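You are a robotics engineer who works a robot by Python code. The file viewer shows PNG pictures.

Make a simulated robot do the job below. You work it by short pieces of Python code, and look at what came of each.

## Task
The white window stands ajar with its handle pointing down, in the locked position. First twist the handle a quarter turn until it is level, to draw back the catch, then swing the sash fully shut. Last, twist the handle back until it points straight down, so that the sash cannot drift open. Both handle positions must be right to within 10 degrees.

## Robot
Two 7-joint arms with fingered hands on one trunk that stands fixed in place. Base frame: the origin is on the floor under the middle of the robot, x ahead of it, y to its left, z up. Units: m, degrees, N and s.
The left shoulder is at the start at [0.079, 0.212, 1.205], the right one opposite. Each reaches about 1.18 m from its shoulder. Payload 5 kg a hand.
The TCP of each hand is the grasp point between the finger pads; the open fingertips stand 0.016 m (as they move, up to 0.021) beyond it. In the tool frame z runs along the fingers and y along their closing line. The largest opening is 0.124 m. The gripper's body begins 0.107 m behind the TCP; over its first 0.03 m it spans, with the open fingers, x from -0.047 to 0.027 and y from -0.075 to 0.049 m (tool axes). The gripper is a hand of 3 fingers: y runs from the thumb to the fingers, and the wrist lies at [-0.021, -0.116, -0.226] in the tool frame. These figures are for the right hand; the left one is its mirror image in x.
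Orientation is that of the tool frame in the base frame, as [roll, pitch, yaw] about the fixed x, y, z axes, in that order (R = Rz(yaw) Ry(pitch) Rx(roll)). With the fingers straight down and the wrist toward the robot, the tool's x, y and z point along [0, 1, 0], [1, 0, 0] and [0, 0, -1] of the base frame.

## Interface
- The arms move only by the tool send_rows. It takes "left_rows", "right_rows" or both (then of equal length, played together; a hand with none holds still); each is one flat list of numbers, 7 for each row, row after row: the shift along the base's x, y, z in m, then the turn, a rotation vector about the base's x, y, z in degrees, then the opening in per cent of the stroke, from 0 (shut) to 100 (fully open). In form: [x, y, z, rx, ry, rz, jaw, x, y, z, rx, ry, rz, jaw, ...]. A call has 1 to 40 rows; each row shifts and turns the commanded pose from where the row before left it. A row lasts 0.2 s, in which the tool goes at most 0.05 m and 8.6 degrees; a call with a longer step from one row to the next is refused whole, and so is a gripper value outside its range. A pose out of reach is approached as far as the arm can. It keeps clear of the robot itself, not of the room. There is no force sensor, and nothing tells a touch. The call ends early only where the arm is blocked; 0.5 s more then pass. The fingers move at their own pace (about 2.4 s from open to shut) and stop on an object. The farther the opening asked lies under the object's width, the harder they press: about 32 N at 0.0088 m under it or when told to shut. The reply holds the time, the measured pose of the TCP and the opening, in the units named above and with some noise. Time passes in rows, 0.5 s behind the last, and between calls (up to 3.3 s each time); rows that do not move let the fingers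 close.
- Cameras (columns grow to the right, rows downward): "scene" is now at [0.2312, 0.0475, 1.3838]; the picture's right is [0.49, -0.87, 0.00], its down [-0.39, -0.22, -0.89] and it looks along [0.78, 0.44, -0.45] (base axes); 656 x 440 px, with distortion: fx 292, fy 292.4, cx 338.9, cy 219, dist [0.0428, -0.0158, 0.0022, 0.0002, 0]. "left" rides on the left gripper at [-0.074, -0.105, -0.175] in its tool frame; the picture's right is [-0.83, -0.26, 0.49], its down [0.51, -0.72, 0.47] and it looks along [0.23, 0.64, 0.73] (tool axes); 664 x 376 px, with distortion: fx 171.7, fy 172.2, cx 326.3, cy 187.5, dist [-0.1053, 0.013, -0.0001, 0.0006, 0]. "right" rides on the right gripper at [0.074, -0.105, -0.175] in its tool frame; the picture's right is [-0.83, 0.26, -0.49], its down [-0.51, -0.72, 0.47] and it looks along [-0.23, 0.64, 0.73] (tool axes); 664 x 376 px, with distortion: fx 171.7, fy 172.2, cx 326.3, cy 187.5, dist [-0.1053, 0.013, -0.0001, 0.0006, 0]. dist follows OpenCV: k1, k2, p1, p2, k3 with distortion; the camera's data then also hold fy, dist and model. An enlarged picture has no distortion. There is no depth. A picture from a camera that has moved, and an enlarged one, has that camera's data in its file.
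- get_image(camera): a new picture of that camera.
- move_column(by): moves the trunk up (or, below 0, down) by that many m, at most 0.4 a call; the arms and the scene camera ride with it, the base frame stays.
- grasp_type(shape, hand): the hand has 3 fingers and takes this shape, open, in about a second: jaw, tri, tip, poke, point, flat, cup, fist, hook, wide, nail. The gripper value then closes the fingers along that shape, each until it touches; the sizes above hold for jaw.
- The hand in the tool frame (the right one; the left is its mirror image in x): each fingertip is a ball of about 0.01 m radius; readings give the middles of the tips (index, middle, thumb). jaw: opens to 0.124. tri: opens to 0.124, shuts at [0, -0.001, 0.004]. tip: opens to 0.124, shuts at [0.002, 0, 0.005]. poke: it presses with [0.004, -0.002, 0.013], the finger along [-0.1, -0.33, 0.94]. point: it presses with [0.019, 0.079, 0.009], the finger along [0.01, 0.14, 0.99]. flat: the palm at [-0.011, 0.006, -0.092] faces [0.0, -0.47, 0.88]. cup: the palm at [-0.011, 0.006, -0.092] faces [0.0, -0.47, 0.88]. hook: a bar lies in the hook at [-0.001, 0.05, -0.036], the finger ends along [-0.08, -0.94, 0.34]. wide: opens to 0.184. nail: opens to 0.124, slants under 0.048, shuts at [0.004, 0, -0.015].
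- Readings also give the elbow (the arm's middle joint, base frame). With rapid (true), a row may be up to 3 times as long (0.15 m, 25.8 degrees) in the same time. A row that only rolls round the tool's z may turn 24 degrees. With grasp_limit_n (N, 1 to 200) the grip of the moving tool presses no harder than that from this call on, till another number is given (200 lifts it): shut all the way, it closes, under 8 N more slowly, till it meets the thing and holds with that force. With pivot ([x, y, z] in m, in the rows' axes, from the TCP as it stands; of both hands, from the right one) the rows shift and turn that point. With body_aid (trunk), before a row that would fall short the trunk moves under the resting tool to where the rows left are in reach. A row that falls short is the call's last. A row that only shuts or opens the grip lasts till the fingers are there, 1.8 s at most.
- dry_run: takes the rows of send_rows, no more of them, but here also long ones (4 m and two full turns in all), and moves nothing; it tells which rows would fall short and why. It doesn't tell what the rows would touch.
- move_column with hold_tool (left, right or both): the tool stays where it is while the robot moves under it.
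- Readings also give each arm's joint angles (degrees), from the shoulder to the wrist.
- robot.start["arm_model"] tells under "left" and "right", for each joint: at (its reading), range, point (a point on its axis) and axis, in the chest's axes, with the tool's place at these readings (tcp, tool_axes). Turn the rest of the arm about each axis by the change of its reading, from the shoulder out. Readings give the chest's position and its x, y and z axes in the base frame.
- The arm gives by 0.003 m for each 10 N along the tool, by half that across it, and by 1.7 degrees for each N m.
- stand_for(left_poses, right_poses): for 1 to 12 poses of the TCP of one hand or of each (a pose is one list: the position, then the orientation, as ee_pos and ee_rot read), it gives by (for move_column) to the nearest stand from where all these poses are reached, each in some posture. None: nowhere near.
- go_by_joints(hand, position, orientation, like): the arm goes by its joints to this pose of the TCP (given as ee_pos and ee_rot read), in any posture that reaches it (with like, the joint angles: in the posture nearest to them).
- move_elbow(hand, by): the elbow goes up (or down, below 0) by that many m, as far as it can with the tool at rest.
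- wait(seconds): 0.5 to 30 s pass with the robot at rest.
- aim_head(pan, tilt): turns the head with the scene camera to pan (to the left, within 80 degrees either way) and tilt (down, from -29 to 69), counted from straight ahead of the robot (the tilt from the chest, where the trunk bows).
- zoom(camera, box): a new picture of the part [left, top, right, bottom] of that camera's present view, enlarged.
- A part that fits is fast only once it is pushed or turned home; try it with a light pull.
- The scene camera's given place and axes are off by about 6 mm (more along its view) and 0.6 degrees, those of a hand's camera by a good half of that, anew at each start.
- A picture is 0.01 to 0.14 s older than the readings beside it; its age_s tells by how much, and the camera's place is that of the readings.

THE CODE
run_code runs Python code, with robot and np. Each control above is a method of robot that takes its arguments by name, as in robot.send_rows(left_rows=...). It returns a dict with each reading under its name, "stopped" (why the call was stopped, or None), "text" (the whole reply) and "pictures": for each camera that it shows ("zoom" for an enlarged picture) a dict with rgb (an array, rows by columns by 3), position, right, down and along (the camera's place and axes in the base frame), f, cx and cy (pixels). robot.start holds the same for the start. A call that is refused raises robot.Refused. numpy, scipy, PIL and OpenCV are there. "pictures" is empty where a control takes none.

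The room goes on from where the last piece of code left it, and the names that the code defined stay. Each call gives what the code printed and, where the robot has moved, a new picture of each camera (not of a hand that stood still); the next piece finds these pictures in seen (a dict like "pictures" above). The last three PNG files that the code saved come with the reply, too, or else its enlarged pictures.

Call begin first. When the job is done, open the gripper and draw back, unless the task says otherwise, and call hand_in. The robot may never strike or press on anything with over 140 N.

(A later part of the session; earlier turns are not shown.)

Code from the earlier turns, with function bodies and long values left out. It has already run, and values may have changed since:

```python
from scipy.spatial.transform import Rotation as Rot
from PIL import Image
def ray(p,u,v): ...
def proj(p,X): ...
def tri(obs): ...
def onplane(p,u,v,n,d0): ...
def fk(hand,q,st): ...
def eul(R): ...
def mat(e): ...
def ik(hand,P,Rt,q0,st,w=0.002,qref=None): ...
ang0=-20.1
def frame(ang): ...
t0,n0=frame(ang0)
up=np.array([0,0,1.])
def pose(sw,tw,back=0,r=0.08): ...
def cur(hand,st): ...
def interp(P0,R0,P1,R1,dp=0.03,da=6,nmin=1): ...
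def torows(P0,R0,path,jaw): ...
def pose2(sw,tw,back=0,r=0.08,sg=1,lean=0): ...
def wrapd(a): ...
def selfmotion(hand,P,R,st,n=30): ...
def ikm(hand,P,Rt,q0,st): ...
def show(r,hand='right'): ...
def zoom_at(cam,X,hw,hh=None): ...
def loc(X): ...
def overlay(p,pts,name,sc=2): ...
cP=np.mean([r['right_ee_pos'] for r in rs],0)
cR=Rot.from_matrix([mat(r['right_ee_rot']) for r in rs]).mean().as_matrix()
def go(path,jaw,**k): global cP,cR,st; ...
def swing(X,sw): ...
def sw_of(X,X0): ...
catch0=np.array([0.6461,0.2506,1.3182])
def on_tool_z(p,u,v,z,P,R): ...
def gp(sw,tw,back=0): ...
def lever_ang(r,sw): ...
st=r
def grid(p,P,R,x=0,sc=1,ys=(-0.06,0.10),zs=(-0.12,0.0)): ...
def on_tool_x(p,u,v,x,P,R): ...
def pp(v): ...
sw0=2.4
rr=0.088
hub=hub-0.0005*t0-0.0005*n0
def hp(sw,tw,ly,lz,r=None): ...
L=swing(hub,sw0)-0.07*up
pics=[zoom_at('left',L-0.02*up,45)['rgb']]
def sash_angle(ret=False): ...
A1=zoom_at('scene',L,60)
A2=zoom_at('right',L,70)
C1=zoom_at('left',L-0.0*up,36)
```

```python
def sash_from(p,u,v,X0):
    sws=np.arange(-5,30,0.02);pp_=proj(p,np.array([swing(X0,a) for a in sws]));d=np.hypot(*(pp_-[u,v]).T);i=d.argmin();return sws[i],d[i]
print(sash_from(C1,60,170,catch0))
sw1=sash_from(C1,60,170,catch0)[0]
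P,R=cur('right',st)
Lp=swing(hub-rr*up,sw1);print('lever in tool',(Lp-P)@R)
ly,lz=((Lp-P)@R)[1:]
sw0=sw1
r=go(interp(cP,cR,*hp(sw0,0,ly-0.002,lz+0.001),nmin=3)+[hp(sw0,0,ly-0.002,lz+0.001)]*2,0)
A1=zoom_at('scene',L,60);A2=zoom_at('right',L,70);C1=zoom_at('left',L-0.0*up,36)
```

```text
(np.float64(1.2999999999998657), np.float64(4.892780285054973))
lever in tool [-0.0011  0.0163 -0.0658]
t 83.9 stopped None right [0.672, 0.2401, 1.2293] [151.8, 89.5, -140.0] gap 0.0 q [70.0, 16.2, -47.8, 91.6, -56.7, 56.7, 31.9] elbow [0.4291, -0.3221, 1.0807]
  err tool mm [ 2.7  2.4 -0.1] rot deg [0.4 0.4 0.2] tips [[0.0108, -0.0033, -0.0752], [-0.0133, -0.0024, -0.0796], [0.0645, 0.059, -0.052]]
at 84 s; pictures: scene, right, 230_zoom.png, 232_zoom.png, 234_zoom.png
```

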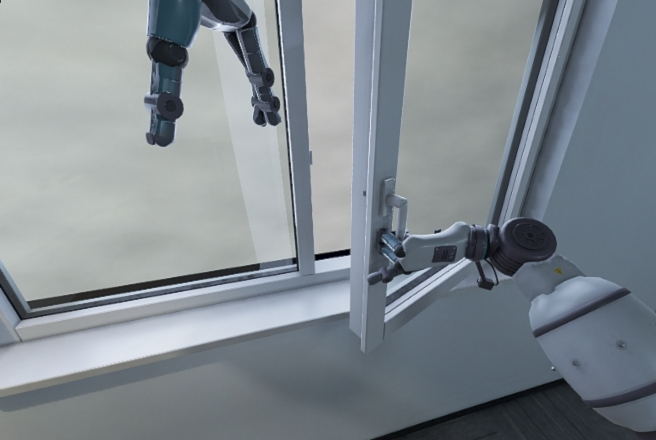

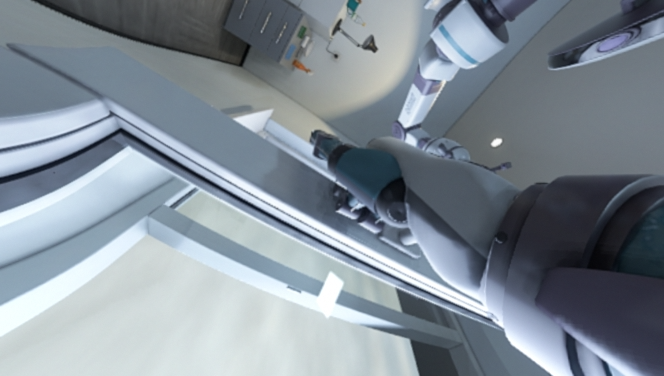

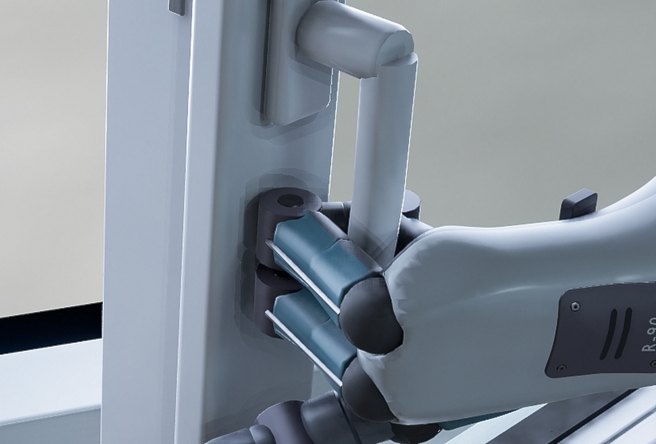

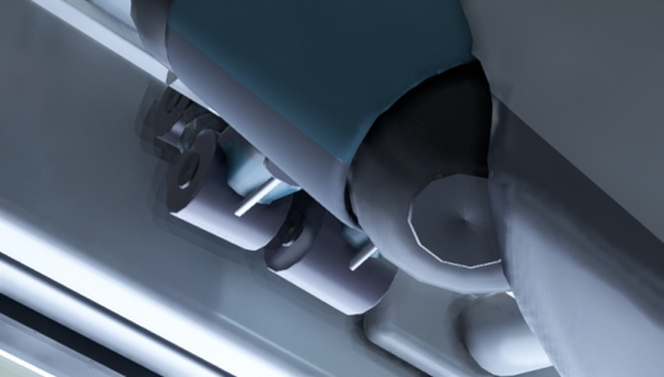

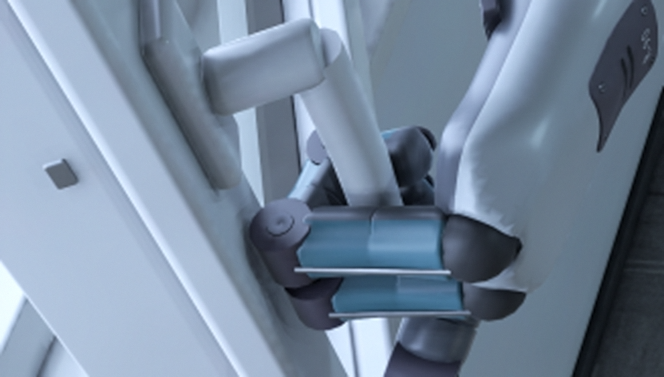

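```python
data=[('free',[64.5,26.8,-43.3,101.3,-50.4,61.9,30.6],[0.6246,0.1372,1.2228],[85.4,89.6,157.1]),
('+4',[65.6,26.8,-43.7,100.8,-51.6,63.5,28.4],[0.6241,0.1368,1.2218],[-87.7,86.5,-15.3]),
('+7',[66.4,27.1,-44.0,100.7,-52.8,64.4,27.0],[0.6257,0.1363,1.2242],[-90.1,83.2,-17.6]),
('-6',[64.1,26.8,-42.7,102.4,-48.2,59.5,35.1],[0.6203,0.139,1.2359],[91.9,83.6,163.1]),
('hookfree',[70.8,16.1,-47.7,89.5,-56.2,56.9,30.8],[0.6898,0.2366,1.2309],[122.8,89.7,-169.8]),
('hook6',[70.2,16.7,-48.0,91.6,-56.9,55.4,31.6],[0.6781,0.2383,1.2309],[-116.4,90.0,-49.5])]
for nm,q,P,e in data:
    p,R,_=fk('right',q,st);Rm=mat(e)
    print(nm,((np.array(P)-p)@R*1000).round(1),np.degrees(Rot.from_matrix(R.T@Rm).as_rotvec()).round(2))
print(st['text'])
```

```text
free [-0.7 -1.4  0.1] [ 0.02 -0.    0.06]
+4 [ 0.2  1.2 -0.8] [ 0.06 -0.02  0.07]
+7 [-2.9  2.2  0.5] [ 0.14 -0.04 -0.17]
-6 [ 0.7 -2.1  1.5] [ 0.03 -0.06  0.21]
hookfree [-0.8 -0.3  0.4] [-0.1  -0.07  0.16]
hook6 [-0.5  1.5  0.4] [-0.01 -0.    0.03]
time: 83.9
left_ee_pos: [0.402, 0.3247, 1.4744]
left_ee_rot: [180.0, -0.1, 90.0]
left_finger_gap: 0.1238
left_shape: jaw
left_fingertips: [[-0.0093, 0.0706, 0.0042], [0.0161, 0.0726, 0.0049], [0.0004, -0.072, 0.0019]]
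left_joint angles: [37.0, 115.3, 25.4, 129.1, 113.5, -80.5, 46.3]
left_elbow: [-0.0092, 0.6367, 1.5511]
right_ee_pos: [0.672, 0.2401, 1.2293]
right_ee_rot: [151.8, 89.5, -140.0]
right_finger_gap: 0.0
right_shape: hook
right_fingertips: [[0.0108, -0.0033, -0.0752], [-0.0133, -0.0024, -0.0796], [0.0645, 0.059, -0.052]]
right_joint angles: [70.0, 16.2, -47.8, 91.6, -56.7, 56.7, 31.9]
right_elbow: [0.4291, -0.3221, 1.0807]
right joints allow a turn about the tool's z of: [290.0, -140.0]
trunk travel left (down, up): [-0.52, 0.043]
chest position: [0.0184, 0.0001, 1.3407]
chest axes: [[0.9604, -0.0001, -0.2785], [0.0, 1.0, -0.0005], [0.2785, 0.0004, 0.9604]]
head pan, tilt: [29.3, 26.6]
at 84 s; pictures: none, as the robot has not moved
```

```python
ly,lz=0.012,-0.064
def lever_px(p,sw,tws=(0,)):
    return [proj(p,swing(hub+Rot.from_rotvec(-n0*np.radians(t)).as_matrix()@(-up*0.05),sw))[0] for t in tws]
pics=[]
Lc=swing(hub,sw0)-0.04*up
r=go([hp(sw0,0,ly,lz)]*2,0);pics.append(zoom_at('scene',Lc,50)['rgb'])
for t in (-2,-4,-6,-8,-10,-12):
    r=go([hp(sw0,t+1,ly,lz),hp(sw0,t,ly,lz)],0);tw=t
    e=(cur('right',r)[0]-cP)@cR
    print('   cmd',t,'chest',r['chest position'],r['chest axes'][0])
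    if abs(e[1])>0.0075: break
pics.append(zoom_at('scene',Lc,50)['rgb'])
Image.fromarray(np.hstack(pics)).save('cmp.png')
```

```text
t 85.0 stopped None right [0.6704, 0.2407, 1.2313] [155.1, 89.5, -136.2] gap 0.0 q [70.1, 16.3, -47.9, 91.7, -56.6, 57.0, 32.0] elbow [0.4306, -0.3202, 1.0802]
  err tool mm [0.7 1.8 0.7] rot deg [-0.1  0.5  0.2] tips [[0.0114, -0.0047, -0.0769], [-0.0137, -0.0037, -0.0806], [0.0645, 0.059, -0.052]]
t 85.7 stopped None right [0.6699, 0.2405, 1.2316] [88.9, 88.2, 157.7] gap 0.0 q [69.5, 16.1, -47.4, 91.7, -55.8, 56.8, 32.1] elbow [0.4253, -0.3187, 1.076]
  err tool mm [ 0.  -0.9  0.4] rot deg [-0.2 -0.  -0.2] tips [[0.0114, -0.0047, -0.0769], [-0.0137, -0.0037, -0.0806], [0.0637, 0.0582, -0.0518]]
   cmd -2 chest [0.02, -0.0001, 1.3415] [0.96, 0.0, -0.2801]
t 86.3 stopped None right [0.6695, 0.2415, 1.2315] [88.2, 86.5, 157.4] gap 0.0 q [69.1, 15.8, -47.1, 91.4, -54.8, 57.1, 32.4] elbow [0.4258, -0.3158, 1.0731]
  err tool mm [-0.3 -3.2  1.2] rot deg [-0.6 -0.1 -0.5] tips [[0.0111, -0.0063, -0.0771], [-0.0157, -0.0028, -0.0813], [0.0637, 0.0582, -0.0518]]
   cmd -4 chest [0.0207, 0.0002, 1.342] [0.9598, 0.0, -0.2806]
t 86.9 stopped None right [0.6678, 0.2416, 1.2305] [90.3, 85.2, 160.2] gap 0.0 q [68.9, 15.5, -46.9, 91.0, -53.9, 57.5, 32.8] elbow [0.4256, -0.3138, 1.0717]
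  err tool mm [ 0.2 -4.8  0.6] rot deg [-1.3  0.1 -1.2] tips [[0.0111, -0.0063, -0.0771], [-0.0157, -0.0028, -0.0813], [0.0653, 0.0577, -0.052]]
   cmd -6 chest [0.0211, -0.0001, 1.3421] [0.9598, 0.0001, -0.2808]
t 87.6 stopped None right [0.6682, 0.2418, 1.23] [91.2, 83.3, 161.6] gap 0.0 q [68.6, 15.2, -46.7, 90.7, -52.8, 57.7, 33.4] elbow [0.4245, -0.3099, 1.0689]
  err tool mm [ 0.  -8.2  1. ] rot deg [-1.8  0.4 -1.3] tips [[0.0114, -0.007, -0.0776], [-0.0157, -0.0028, -0.0813], [0.0653, 0.0577, -0.052]]
   cmd -8 chest [0.0228, -0.0006, 1.3414] [0.9595, 0.0001, -0.2817]
at 88 s; pictures: scene, right, left, cmp.png
```

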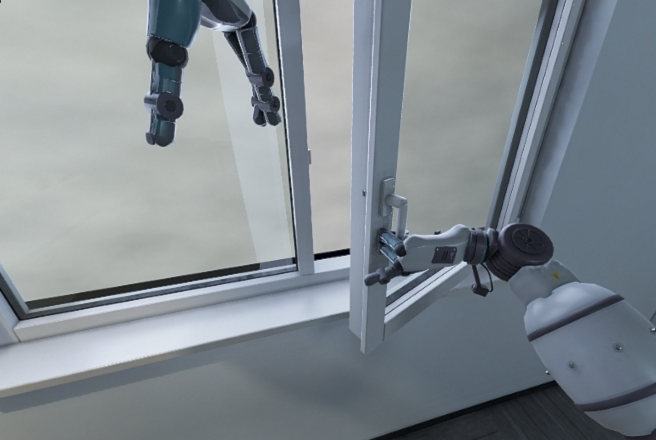

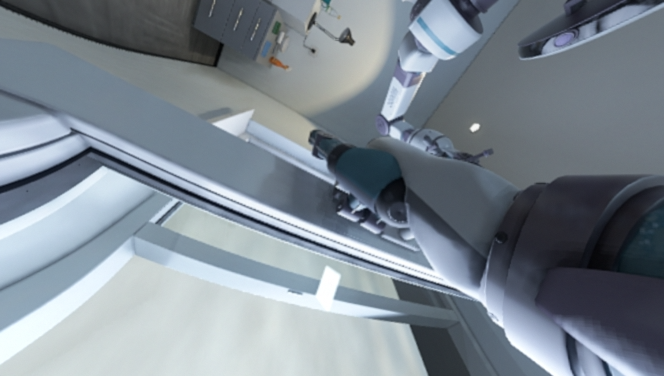

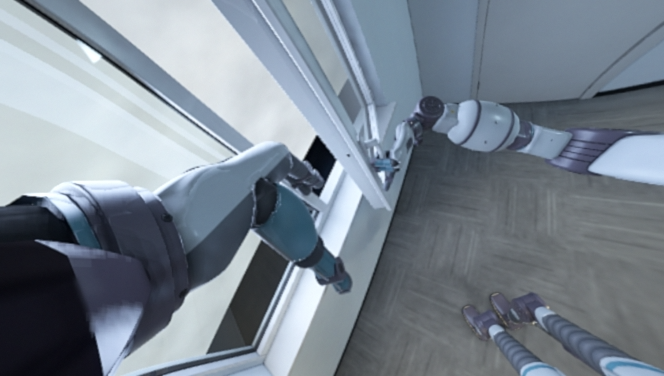

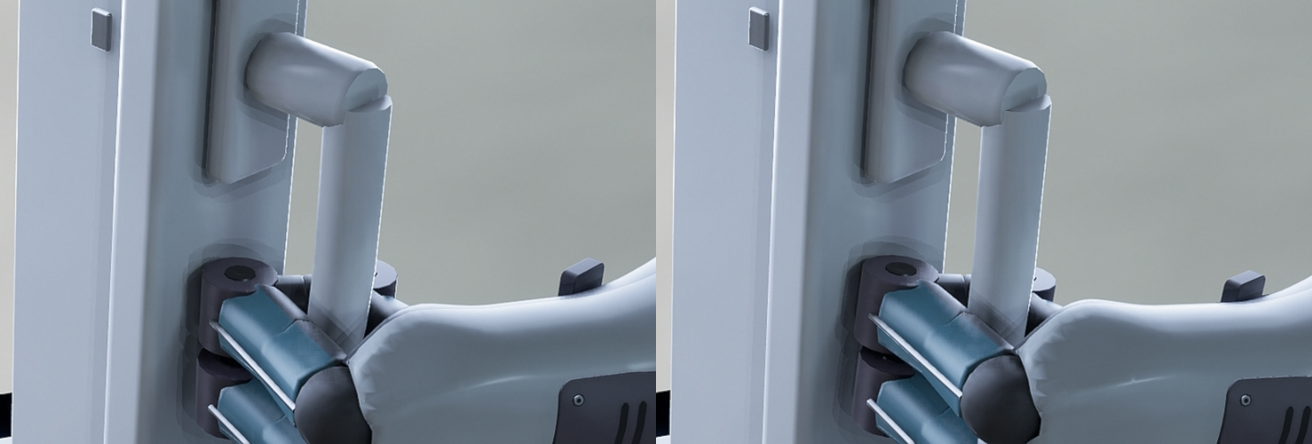

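```python
r=go([hp(sw0,t,ly,lz) for t in (-6,-4,-2,-1)],0)
pics=[zoom_at('scene',Lc,50)['rgb']]
for t in (2,4,6,8,9.5,11,12.5,14,16,18):
    r=go([hp(sw0,t-1,ly,lz),hp(sw0,t,ly,lz)],0);tw=t
    e=(cur('right',r)[0]-cP)@cR
    print('   cmd',t,'chest',r['chest position'],r['chest axes'][0])
    if abs(e[1])>0.0115: break
pics.append(zoom_at('scene',Lc,50)['rgb'])
Image.fromarray(np.hstack(pics)).save('cmp.png')
C1=zoom_at('left',L-0.0*up,36);Image.fromarray(C1['rgb']).save('c1.png')
```

```text
t 88.7 stopped None right [0.6703, 0.2398, 1.2306] [101.0, 88.4, 169.8] gap 0.0 q [69.7, 16.2, -47.7, 91.7, -55.9, 56.7, 32.2] elbow [0.4279, -0.3173, 1.0815]
  err tool mm [ 1.2  0.  -0.1] rot deg [-0.2  0.3  0.6] tips [[0.0107, -0.0058, -0.0762], [-0.0135, -0.0037, -0.0809], [0.0639, 0.0587, -0.0521]]
t 89.4 stopped None right [0.6704, 0.2403, 1.2315] [-99.0, 89.0, -30.8] gap 0.0 q [70.3, 16.6, -48.1, 92.1, -57.3, 56.4, 31.5] elbow [0.4283, -0.3206, 1.0798]
  err tool mm [0.8 4.8 0.4] rot deg [0.4 0.2 1. ] tips [[0.011, -0.0048, -0.0764], [-0.0133, -0.0035, -0.0821], [0.0626, 0.0602, -0.0536]]
   cmd 2 chest [0.0194, 0.0008, 1.341] [0.9605, 0.0, -0.2783]
t 90.3 stopped None right [0.671, 0.2405, 1.2305] [-92.1, 87.5, -24.5] gap 0.0 q [70.5, 16.8, -48.3, 92.5, -58.1, 56.0, 31.2] elbow [0.4276, -0.3237, 1.0859]
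  err tool mm [2.  7.5 0.8] rot deg [1.  0.1 1.5] tips [[0.0116, -0.0054, -0.0775], [-0.0133, -0.0035, -0.0821], [0.0626, 0.0602, -0.0536]]
   cmd 4 chest [0.019, 0.0012, 1.3409] [0.9605, -0.0002, -0.2783]
t 91.0 stopped None right [0.6712, 0.2414, 1.2308] [-89.3, 85.9, -22.3] gap 0.0 q [70.9, 17.0, -48.6, 92.8, -59.2, 55.6, 30.8] elbow [0.4324, -0.3246, 1.0853]
  err tool mm [ 1.8 10.7  1.7] rot deg [1.6 0.1 1.9] tips [[0.0119, -0.0037, -0.0776], [-0.0133, -0.0035, -0.0821], [0.0631, 0.0597, -0.0538]]
   cmd 6 chest [0.0178, 0.0011, 1.3413] [0.9606, -0.0003, -0.2779]
t 91.8 stopped None right [0.6745, 0.2387, 1.2316] [-88.8, 84.2, -21.9] gap 0.0 q [71.3, 17.3, -48.9, 92.9, -60.0, 55.7, 30.2] elbow [0.4299, -0.3291, 1.0872]
  err tool mm [1.6 9.7 0.4] rot deg [1.7 0.1 2.2] tips [[0.0119, -0.0037, -0.0776], [-0.0133, -0.0035, -0.0821], [0.0631, 0.0597, -0.0538]]
   cmd 8 chest [0.0179, 0.0013, 1.3414] [0.9607, -0.0003, -0.2777]
t 92.4 stopped None right [0.6769, 0.2394, 1.2319] [-91.0, 82.5, -24.3] gap 0.0 q [71.8, 17.5, -49.1, 92.8, -60.7, 56.1, 29.6] elbow [0.4345, -0.3304, 1.0919]
  err tool mm [ 1.7 10.1  1.9] rot deg [1.9 0.4 2. ] tips [[0.0119, -0.0037, -0.0776], [-0.0133, -0.0035, -0.0821], [0.0647, 0.0606, -0.054]]
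   cmd 9.5 chest [0.0177, 0.0014, 1.3414] [0.9607, -0.0003, -0.2775]
t 93.1 stopped None right [0.6797, 0.2378, 1.2331] [-88.5, 80.9, -21.8] gap 0.0 q [72.2, 17.6, -49.2, 92.7, -61.4, 56.3, 28.8] elbow [0.4346, -0.3286, 1.0933]
  err tool mm [1.1 9.  1.4] rot deg [1.9 0.1 1.9] tips [[0.0119, -0.0037, -0.0776], [-0.0133, -0.0035, -0.0821], [0.0647, 0.0606, -0.054]]
   cmd 11 chest [0.0181, 0.0014, 1.3413] [0.9606, -0.0003, -0.278]
t 93.8 stopped None right [0.6808, 0.2365, 1.2341] [-88.8, 79.5, -22.3] gap 0.0 q [72.6, 17.8, -49.4, 92.8, -61.9, 56.6, 28.1] elbow [0.4373, -0.3335, 1.0991]
  err tool mm [0.5 9.7 0.6] rot deg [2.1 0.2 2. ] tips [[0.0119, -0.0037, -0.0776], [-0.0133, -0.0035, -0.0821], [0.0647, 0.0606, -0.054]]
   cmd 12.5 chest [0.0181, 0.0014, 1.3414] [0.9606, -0.0003, -0.2779]
t 94.5 stopped None right [0.6848, 0.2342, 1.2352] [-89.1, 77.7, -22.7] gap 0.0 q [73.0, 17.9, -49.6, 92.7, -62.6, 56.8, 27.5] elbow [0.4383, -0.3333, 1.1002]
  err tool mm [ 0.6  7.3 -0.1] rot deg [2.2 0.3 1.7] tips [[0.0119, -0.0037, -0.0776], [-0.0133, -0.0035, -0.0821], [0.0647, 0.0606, -0.054]]
   cmd 14 chest [0.0181, 0.0014, 1.3414] [0.9606, -0.0003, -0.2779]
t 95.2 stopped None right [0.6853, 0.2345, 1.2348] [-88.4, 76.0, -21.7] gap 0.0 q [73.6, 17.9, -49.7, 92.3, -63.0, 57.5, 26.5] elbow [0.4388, -0.3316, 1.1078]
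  err tool mm [ 1.2 10.2  0.4] rot deg [1.9 0.1 2. ] tips [[0.0119, -0.0037, -0.0776], [-0.0133, -0.0035, -0.0821], [0.0647, 0.0606, -0.054]]
   cmd 16 chest [0.0178, 0.0014, 1.3414] [0.9607, -0.0003, -0.2778]
t 95.9 stopped None right [0.6904, 0.2347, 1.2351] [-88.3, 74.0, -21.5] gap 0.0 q [74.2, 18.0, -50.0, 92.2, -63.8, 57.9, 25.6] elbow [0.4425, -0.336, 1.1082]
  err tool mm [2.3 8.8 2.5] rot deg [1.8 0.1 2. ] tips [[0.0119, -0.0037, -0.0776], [-0.0133, -0.0035, -0.0821], [0.0647, 0.0606, -0.054]]
   cmd 18 chest [0.0181, 0.0015, 1.3413] [0.9606, -0.0004, -0.278]
at 96 s; pictures: scene, right, left, cmp.png, c1.png
```

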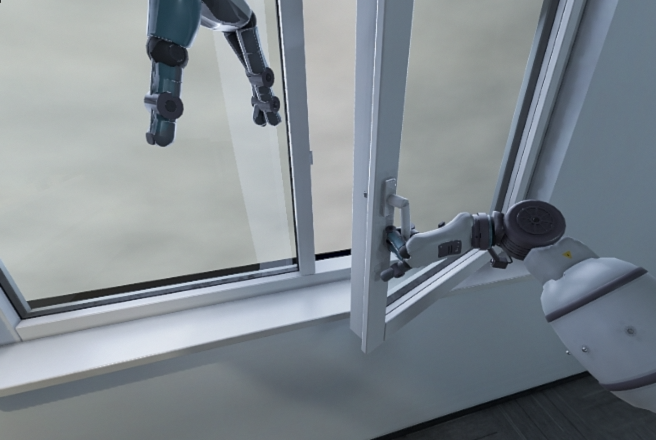

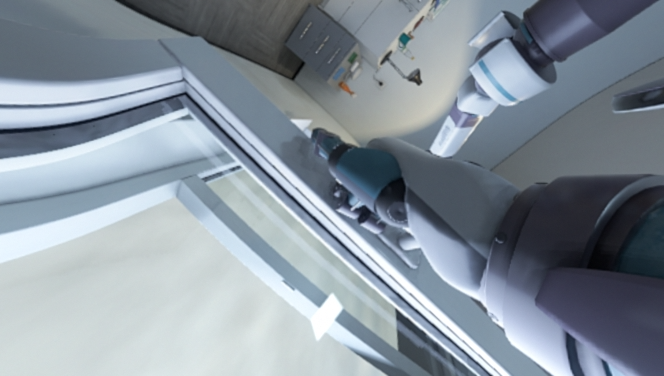

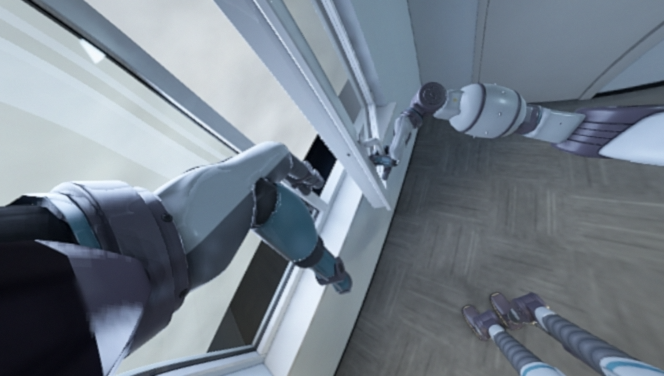

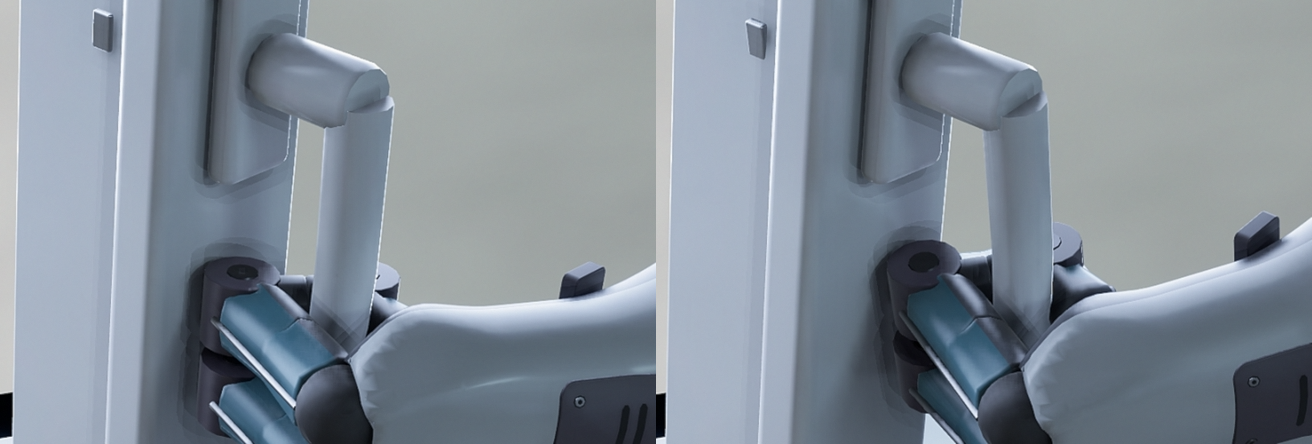

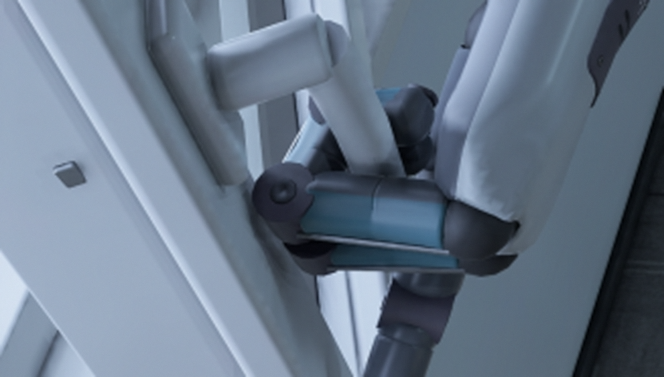

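```python
def hq(sw,tw,lead=0.0,dz=0.0):
    # hand aligned with a lever at angle tw; lead (-1..1) pre-compensates the arm's give
    P,R=hp(sw,tw,ly,lz)
    P=P+R@np.array([0,-0.009*lead,dz])
    R=R@Rot.from_rotvec(np.radians([-1.5*lead,0,-2.0*lead])).as_matrix()
    return P,R
def est(r,sw):
    P,R=cur('right',r)
    X=swing(P+R@np.array([0,ly,lz]),-sw)-hub
    ax=Rot.from_euler('z',sw,degrees=True).as_matrix()@R[:,0]
    return np.round([np.degrees(np.arctan2(X@t0,-X[2])),np.degrees(np.arctan2(ax@t0,-ax[2])),1000*np.hypot(X@t0,X[2]),1000*(X@n0)],1)
print(est(st,sw0))
tw=13
for t1 in (25,40,57,75):
    r=go([hq(sw0,t,1) for t in np.linspace(tw,t1,int((t1-tw)/2.5)+1)[1:]],0);tw=t1
    e=(cur('right',r)[0]-cP)@cR
    print('   cmd',t1,'est (pos angle, hand angle, r, n)',est(r,sw0))
    if np.linalg.norm(e)>0.015 or r['stopped']: break
A1=zoom_at('scene',swing(hub,sw0)+0.03*t0,70);C1=zoom_at('left',swing(hub,sw0)+0.03*t0,45);A2=zoom_at('right',swing(hub,sw0),80)
```

```text
[11.2 16.  90.4  2.9]
t 97.2 stopped None right [0.7049, 0.2282, 1.243] [-88.0, 63.7, -20.5] gap 0.0 q [77.3, 18.3, -50.9, 90.9, -67.3, 60.4, 20.3] elbow [0.4536, -0.3343, 1.1322]
  err tool mm [ 1.2 11.1  2. ] rot deg [ 2.7 -0.4  0.7] tips [[0.0105, -0.0045, -0.0773], [-0.014, -0.0029, -0.0818], [0.0639, 0.0592, -0.0528]]
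   cmd 25 est (pos angle, hand angle, r, n) [22.9 26.3 90.4  2. ]
t 98.7 stopped None right [0.722, 0.2231, 1.2588] [-88.4, 48.8, -21.2] gap 0.0 q [81.5, 19.4, -53.1, 91.8, -74.4, 61.3, 15.3] elbow [0.4666, -0.3465, 1.1642]
  err tool mm [ 0.1 10.7  3.5] rot deg [ 3.  -0.1  0.8] tips [[0.0106, -0.003, -0.0762], [-0.014, -0.0029, -0.0818], [0.0639, 0.0592, -0.0528]]
   cmd 40 est (pos angle, hand angle, r, n) [37.8 41.2 88.9  3.5]
t 100.2 stopped None right [0.7363, 0.2155, 1.2808] [-88.3, 31.6, -21.3] gap 0.0 q [86.2, 20.7, -55.7, 93.7, -83.2, 61.5, 10.3] elbow [0.4719, -0.3535, 1.198]
  err tool mm [0.7 9.9 1.6] rot deg [ 3.1 -0.1  0.6] tips [[0.0106, -0.003, -0.0762], [-0.014, -0.0029, -0.0818], [0.0639, 0.0592, -0.0528]]
   cmd 57 est (pos angle, hand angle, r, n) [55.3 58.4 89.5  1.7]
t 102.1 stopped None right [0.7446, 0.2123, 1.3106] [-88.4, 13.4, -21.6] gap 0.0 q [90.9, 21.8, -58.7, 97.1, -93.5, 61.2, 6.6] elbow [0.4807, -0.3596, 1.2343]
  err tool mm [0.8 6.9 1.6] rot deg [3.1 0.2 0.4] tips [[0.0106, -0.003, -0.0762], [-0.014, -0.0032, -0.0793], [0.0635, 0.0588, -0.0525]]
   cmd 75 est (pos angle, hand angle, r, n) [75.2 76.6 89.2  1.7]
at 102 s; pictures: scene, right, left, 269_zoom.png, 271_zoom.png, 273_zoom.png
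```

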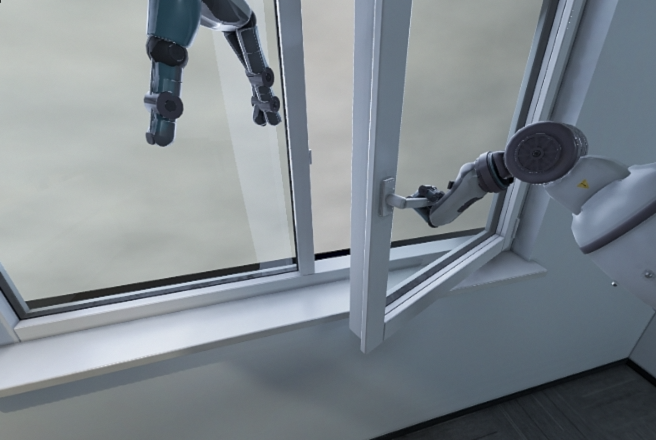

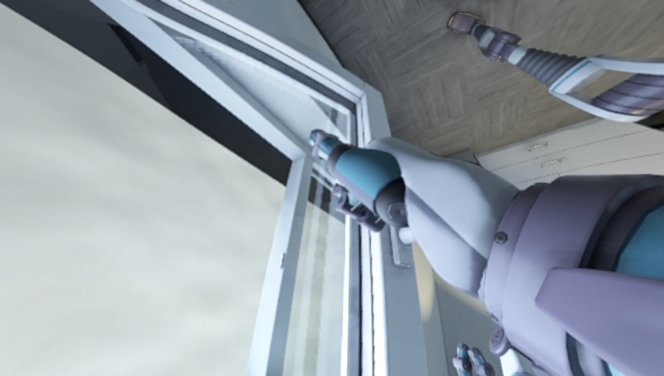

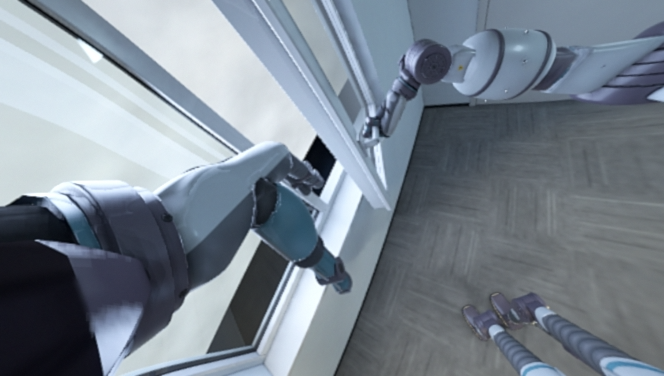

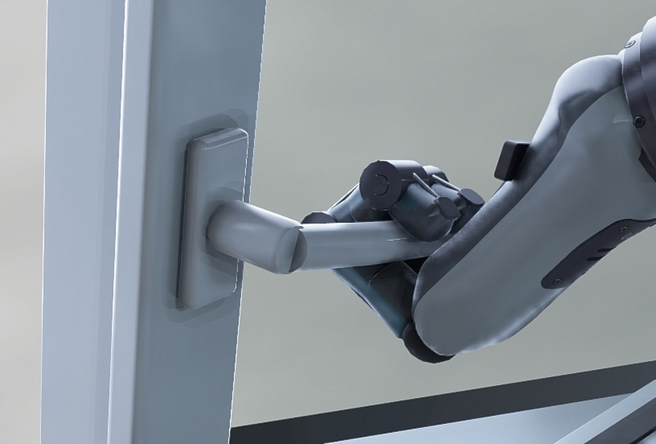

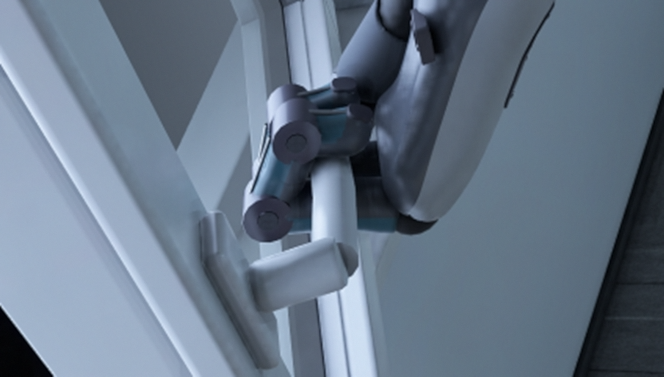

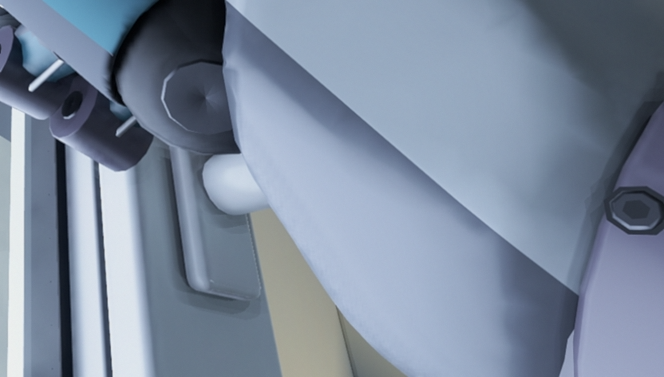

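```python
def lever_angle_img(p,uv1,uv2,sw):
    ts,ns=frame(ang0-sw);hs=swing(hub,sw)
    a=onplane(p,*uv1,ns,ns@hs);b=onplane(p,*uv2,ns,ns@hs);d=b-a
    return np.degrees(np.arctan2(d@ts,-d[2]))
print('now',lever_angle_img(A1,(306,247),(400,241),sw0))
for t1 in (81,85,88):
    r=go([hq(sw0,t,1) for t in np.linspace(tw,t1,4)[1:]],0);tw=t1
    e=(cur('right',r)[0]-cP)@cR
    print('   cmd',t1,'est',est(r,sw0))
    if np.linalg.norm(e)>0.012 or r['stopped']: break
A1=zoom_at('scene',swing(hub,sw0)+0.03*t0,50);C1=zoom_at('left',swing(hub,sw0)+0.03*t0,45)
```

```text
now 76.77563475854092
t 103.1 stopped None right [0.745, 0.213, 1.3219] [-88.1, 7.2, -21.5] gap 0.0 q [92.3, 22.2, -59.7, 98.5, -97.4, 60.8, 5.6] elbow [0.4843, -0.3643, 1.2432]
  err tool mm [0.2 5.  2.3] rot deg [3.4 0.1 0.2] tips [[0.0106, -0.003, -0.0762], [-0.0141, -0.0015, -0.0799], [0.0647, 0.0577, -0.0512]]
   cmd 81 est [82.2 82.8 88.7  2.6]
t 104.1 stopped None right [0.7445, 0.2135, 1.3293] [-87.8, 3.1, -21.8] gap 0.0 q [93.3, 22.4, -60.4, 99.6, -100.2, 60.5, 5.3] elbow [0.4844, -0.365, 1.2558]
  err tool mm [-0.2  3.9  2.6] rot deg [3.7 0.4 0.1] tips [[0.0106, -0.003, -0.0762], [-0.0141, -0.0015, -0.0799], [0.0647, 0.0577, -0.0512]]
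   cmd 85 est [86.7 86.9 88.   3. ]
t 105.1 stopped None right [0.7452, 0.2138, 1.3317] [-87.1, 0.8, -22.1] gap 0.0 q [93.5, 22.7, -60.8, 100.5, -102.4, 59.8, 5.5] elbow [0.485, -0.367, 1.2488]
  err tool mm [1.  6.1 3.2] rot deg [4.4 0.7 0.8] tips [[0.011, -0.0024, -0.0758], [-0.0141, -0.0015, -0.0799], [0.0634, 0.0592, -0.0521]]
   cmd 88 est [87.7 89.2 88.7  3.7]
at 105 s; pictures: scene, right, 279_zoom.png, 281_zoom.png
```

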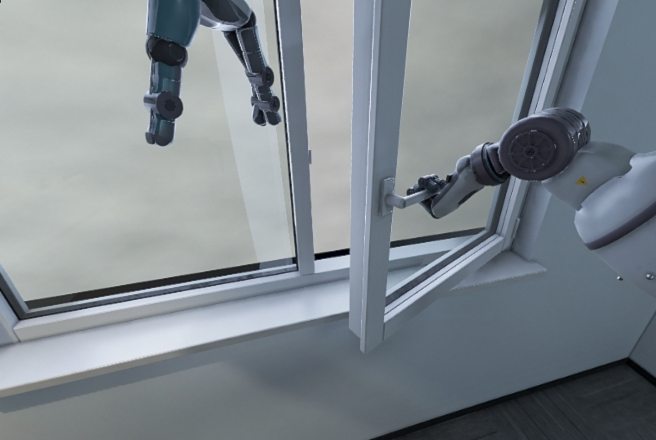

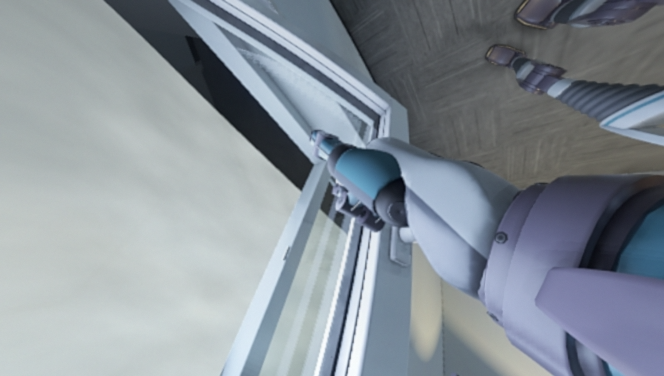

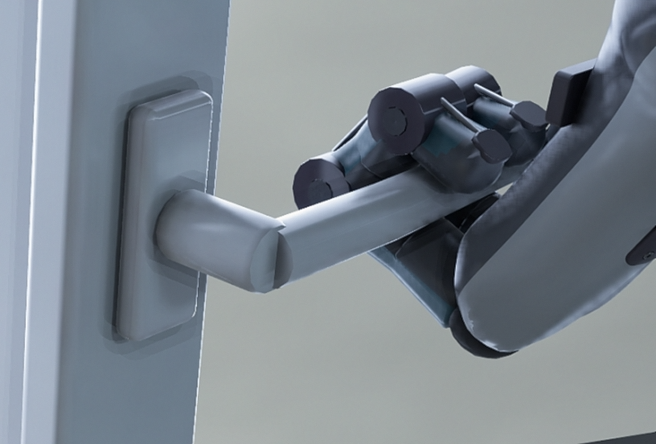

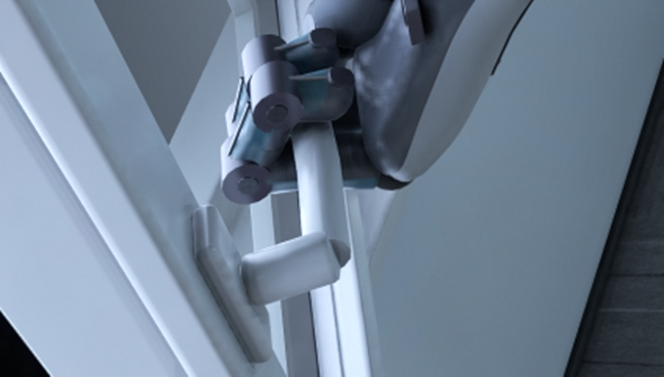

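```python
print('now',lever_angle_img(A1,(285,249),(415,197),sw0))
r=go([hq(sw0,88,l) for l in (0.6,0.3,0.15,0.15)],0);tw=88
print(est(r,sw0))
path=[hq(a,88,0.15) for a in np.linspace(sw0,27,27)[1:]]
print(robot.dry_run(right_rows=torows(cP,cR,path,0))['text'])
q=np.array(r['right_joint angles'])
for P,R in path[::5]+[hq(26,t,0) for t in (80,60,40,20,0)]:
    q,e,m=ikm('right',P,R,q,st);pts=fk('right',q,st)[2];print(round(e,2),round(m),q.round(),'elbow',pts[3],'wrist',pts[5])
A1=zoom_at('scene',swing(hub,sw0)+0.03*t0,50)
```

```text
now 90.32651133804292
t 106.0 stopped None right [0.7434, 0.2122, 1.3327] [-87.1, 1.8, -21.6] gap 0.0 q [93.1, 22.6, -60.4, 100.0, -101.3, 59.8, 5.0] elbow [0.487, -0.368, 1.252]
  err tool mm [ 0.1 -2.4  0.8] rot deg [3.1 0.2 0.1] tips [[0.0118, -0.0034, -0.0771], [-0.0141, -0.0015, -0.0799], [0.0638, 0.0573, -0.0526]]
[88.4 88.2 87.9  1.5]
every row is in reach
right fingertips at the last pose, as now bent (base frame): [[0.867, 0.386, 1.334], [0.848, 0.403, 1.332], [0.92, 0.366, 1.27]]
0.0 44 [  95.   21.  -62.   98. -101.   62.    6.] elbow [ 0.4938 -0.3531  1.2642] wrist [0.6454 0.0206 1.4476]
0.0 38 [  97.   15.  -64.   93. -108.   62.   13.] elbow [ 0.5085 -0.3007  1.2752] wrist [0.6541 0.0806 1.4476]
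0.0 31 [  99.    8.  -66.   85. -113.   61.   18.] elbow [ 0.5174 -0.2459  1.2897] wrist [0.6681 0.1396 1.4476]
0.0 25 [ 103.    2.  -71.   75. -115.   57.   22.] elbow [ 0.5202 -0.1924  1.3186] wrist [0.687  0.1972 1.4476]
0.0 18 [ 107.   -5.  -76.   63. -114.   53.   25.] elbow [ 0.5141 -0.1325  1.353 ] wrist [0.7108 0.253  1.4476]
0.0 8 [ 111.  -15.  -80.   45. -110.   49.   24.] elbow [ 0.4928 -0.0551  1.3786] wrist [0.7394 0.3065 1.4476]
0.0 12 [ 110.  -11.  -81.   50. -104.   46.   26.] elbow [ 0.5019 -0.0818  1.3706] wrist [0.7449 0.2831 1.4344]
0.0 13 [105. -10. -77.  49. -91.  41.  26.] elbow [ 0.5061 -0.0929  1.3357] wrist [0.7683 0.2587 1.3974]
0.0 13 [100. -10. -74.  48. -77.  36.  24.] elbow [ 0.5052 -0.0969  1.296 ] wrist [0.7816 0.2449 1.3511]
0.0 13 [ 94. -10. -70.  48. -62.  32.  21.] elbow [ 0.4984 -0.0927  1.2536] wrist [0.7831 0.2434 1.3011]
0.0 11 [ 89. -12. -65.  47. -47.  29.  17.] elbow [ 0.4852 -0.0803  1.2117] wrist [0.7726 0.2543 1.2533]
at 106 s; pictures: scene, right, 286_zoom.png
```

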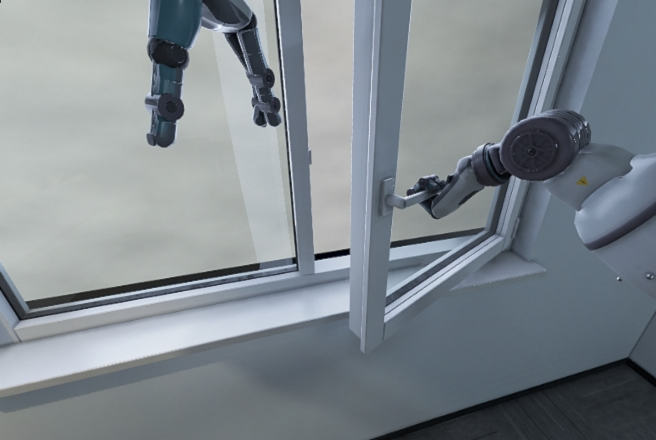

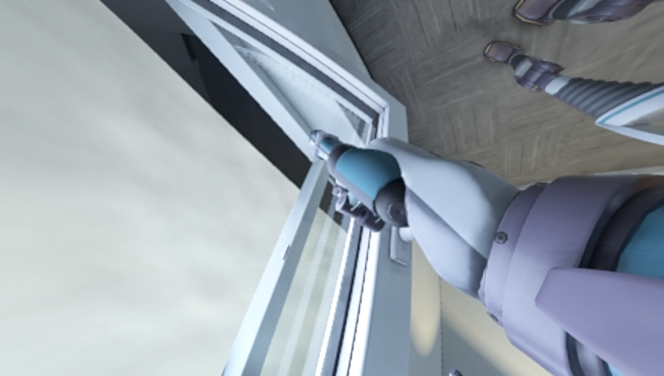

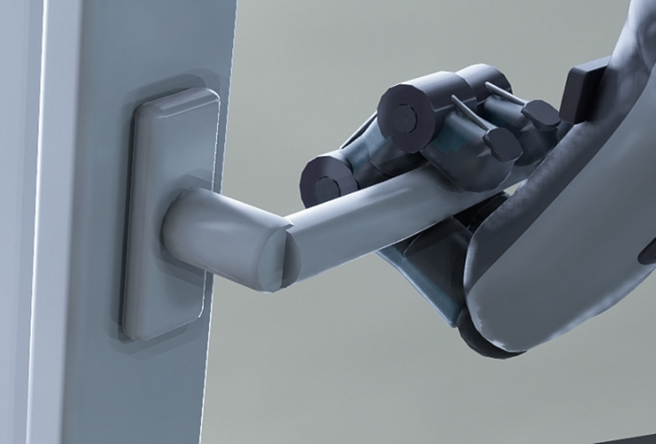

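```python
def ease(a,b,n): 
    u=np.linspace(0,1,n+1)[1:];return a+(b-a)*(3*u**2-2*u**3)
sw=sw0
for s1 in (11,21):
    r=go([hq(a,88.5,0.15) for a in ease(sw,s1,16)],0);sw=s1
    e=(cur('right',r)[0]-cP)@cR
    print('   sw',s1,'est',est(r,sw))
    if np.linalg.norm(e)>0.012 or r['stopped']: break
tw=88.5
A1=zoom_at('scene',swing(hub,sw)+0.0*t0,50);C1=zoom_at('left',swing(hub,sw)+0.0*t0,50)
```

```text
t 109.4 stopped None right [0.7969, 0.3088, 1.3294] [-88.8, 1.5, -31.1] gap 0.0 q [97.8, 9.8, -65.5, 87.5, -113.1, 59.6, 16.7] elbow [0.5114, -0.2623, 1.2826]
  err tool mm [1.3 1.6 0.3] rot deg [1.4 0.  0.3] tips [[0.0118, -0.0034, -0.0771], [-0.0141, -0.0023, -0.0796], [0.0642, 0.0588, -0.0525]]
   sw 11 est [87.5 88.5 89.3  0.5]
t 113.4 stopped None right [0.8687, 0.4008, 1.3292] [-89.3, 1.5, -40.8] gap 0.0 q [108.7, -3.2, -76.0, 66.5, -114.0, 52.7, 25.5] elbow [0.5163, -0.1486, 1.3464]
  err tool mm [0.5 1.8 2.7] rot deg [ 0.9 -0.3  0.3] tips [[0.0105, -0.0029, -0.0765], [-0.0141, -0.0023, -0.0796], [0.0642, 0.0588, -0.0525]]
   sw 21 est [87.7 88.5 88.9  2.8]
at 113 s; pictures: scene, right, 291_zoom.png, 293_zoom.png
```

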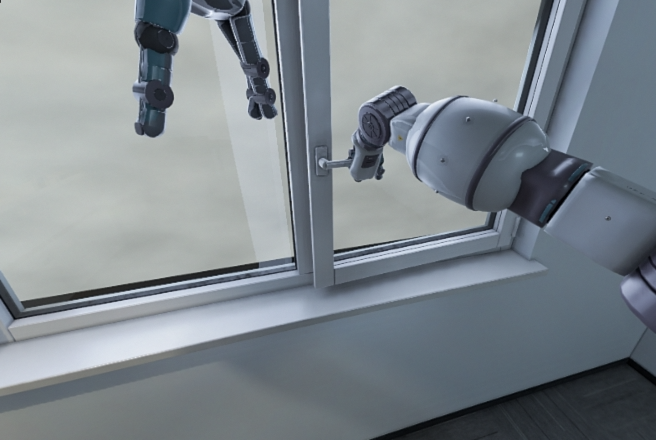

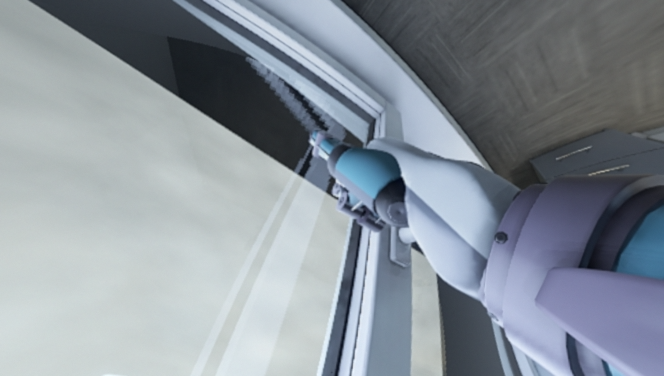

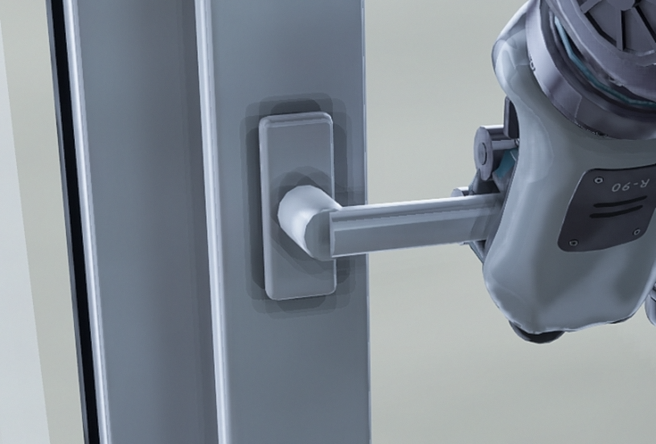

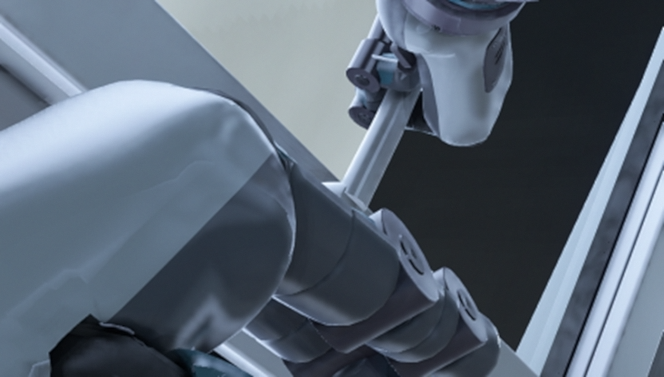

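```python
PL,RL=cur('left',st)
PL1=np.array([0.51,0.575,1.36]);RL1=Rot.from_euler('z',-20,degrees=True).as_matrix()@mat([180,0,90])
path=interp(PL,RL,PL1,RL1)
d=robot.dry_run(left_rows=torows(PL,RL,path,100));print(d['text'])
r=robot.send_rows(left_rows=torows(PL,RL,path,100));show(r,'left');show(r);st=r
C1=zoom_at('left',swing(hub,sw)+0.03*n0,55);C2=zoom_at('left',swing(np.array([0.6251,0.2212,0.93]),sw),40)
```

```text
every row is in reach
left fingertips at the last pose, as now bent (base frame): [[0.571, 0.542, 1.358], [0.58, 0.565, 1.357], [0.439, 0.6, 1.359]]
t 115.9 stopped None left [0.5095, 0.5735, 1.3589] [179.9, 0.2, 70.0] gap 0.1238 q [40.6, 78.2, 23.0, 105.8, 93.4, -100.0, -2.4] elbow [0.105, 0.6814, 1.261]
t 115.9 stopped None right [0.8691, 0.4012, 1.329] [-89.6, 1.6, -40.8] gap 0.0 q [109.2, -3.4, -75.9, 66.4, -113.8, 53.1, 25.5] elbow [0.5209, -0.1493, 1.3457]
at 116 s; pictures: scene, right, left, 298_zoom.png, 300_zoom.png
```

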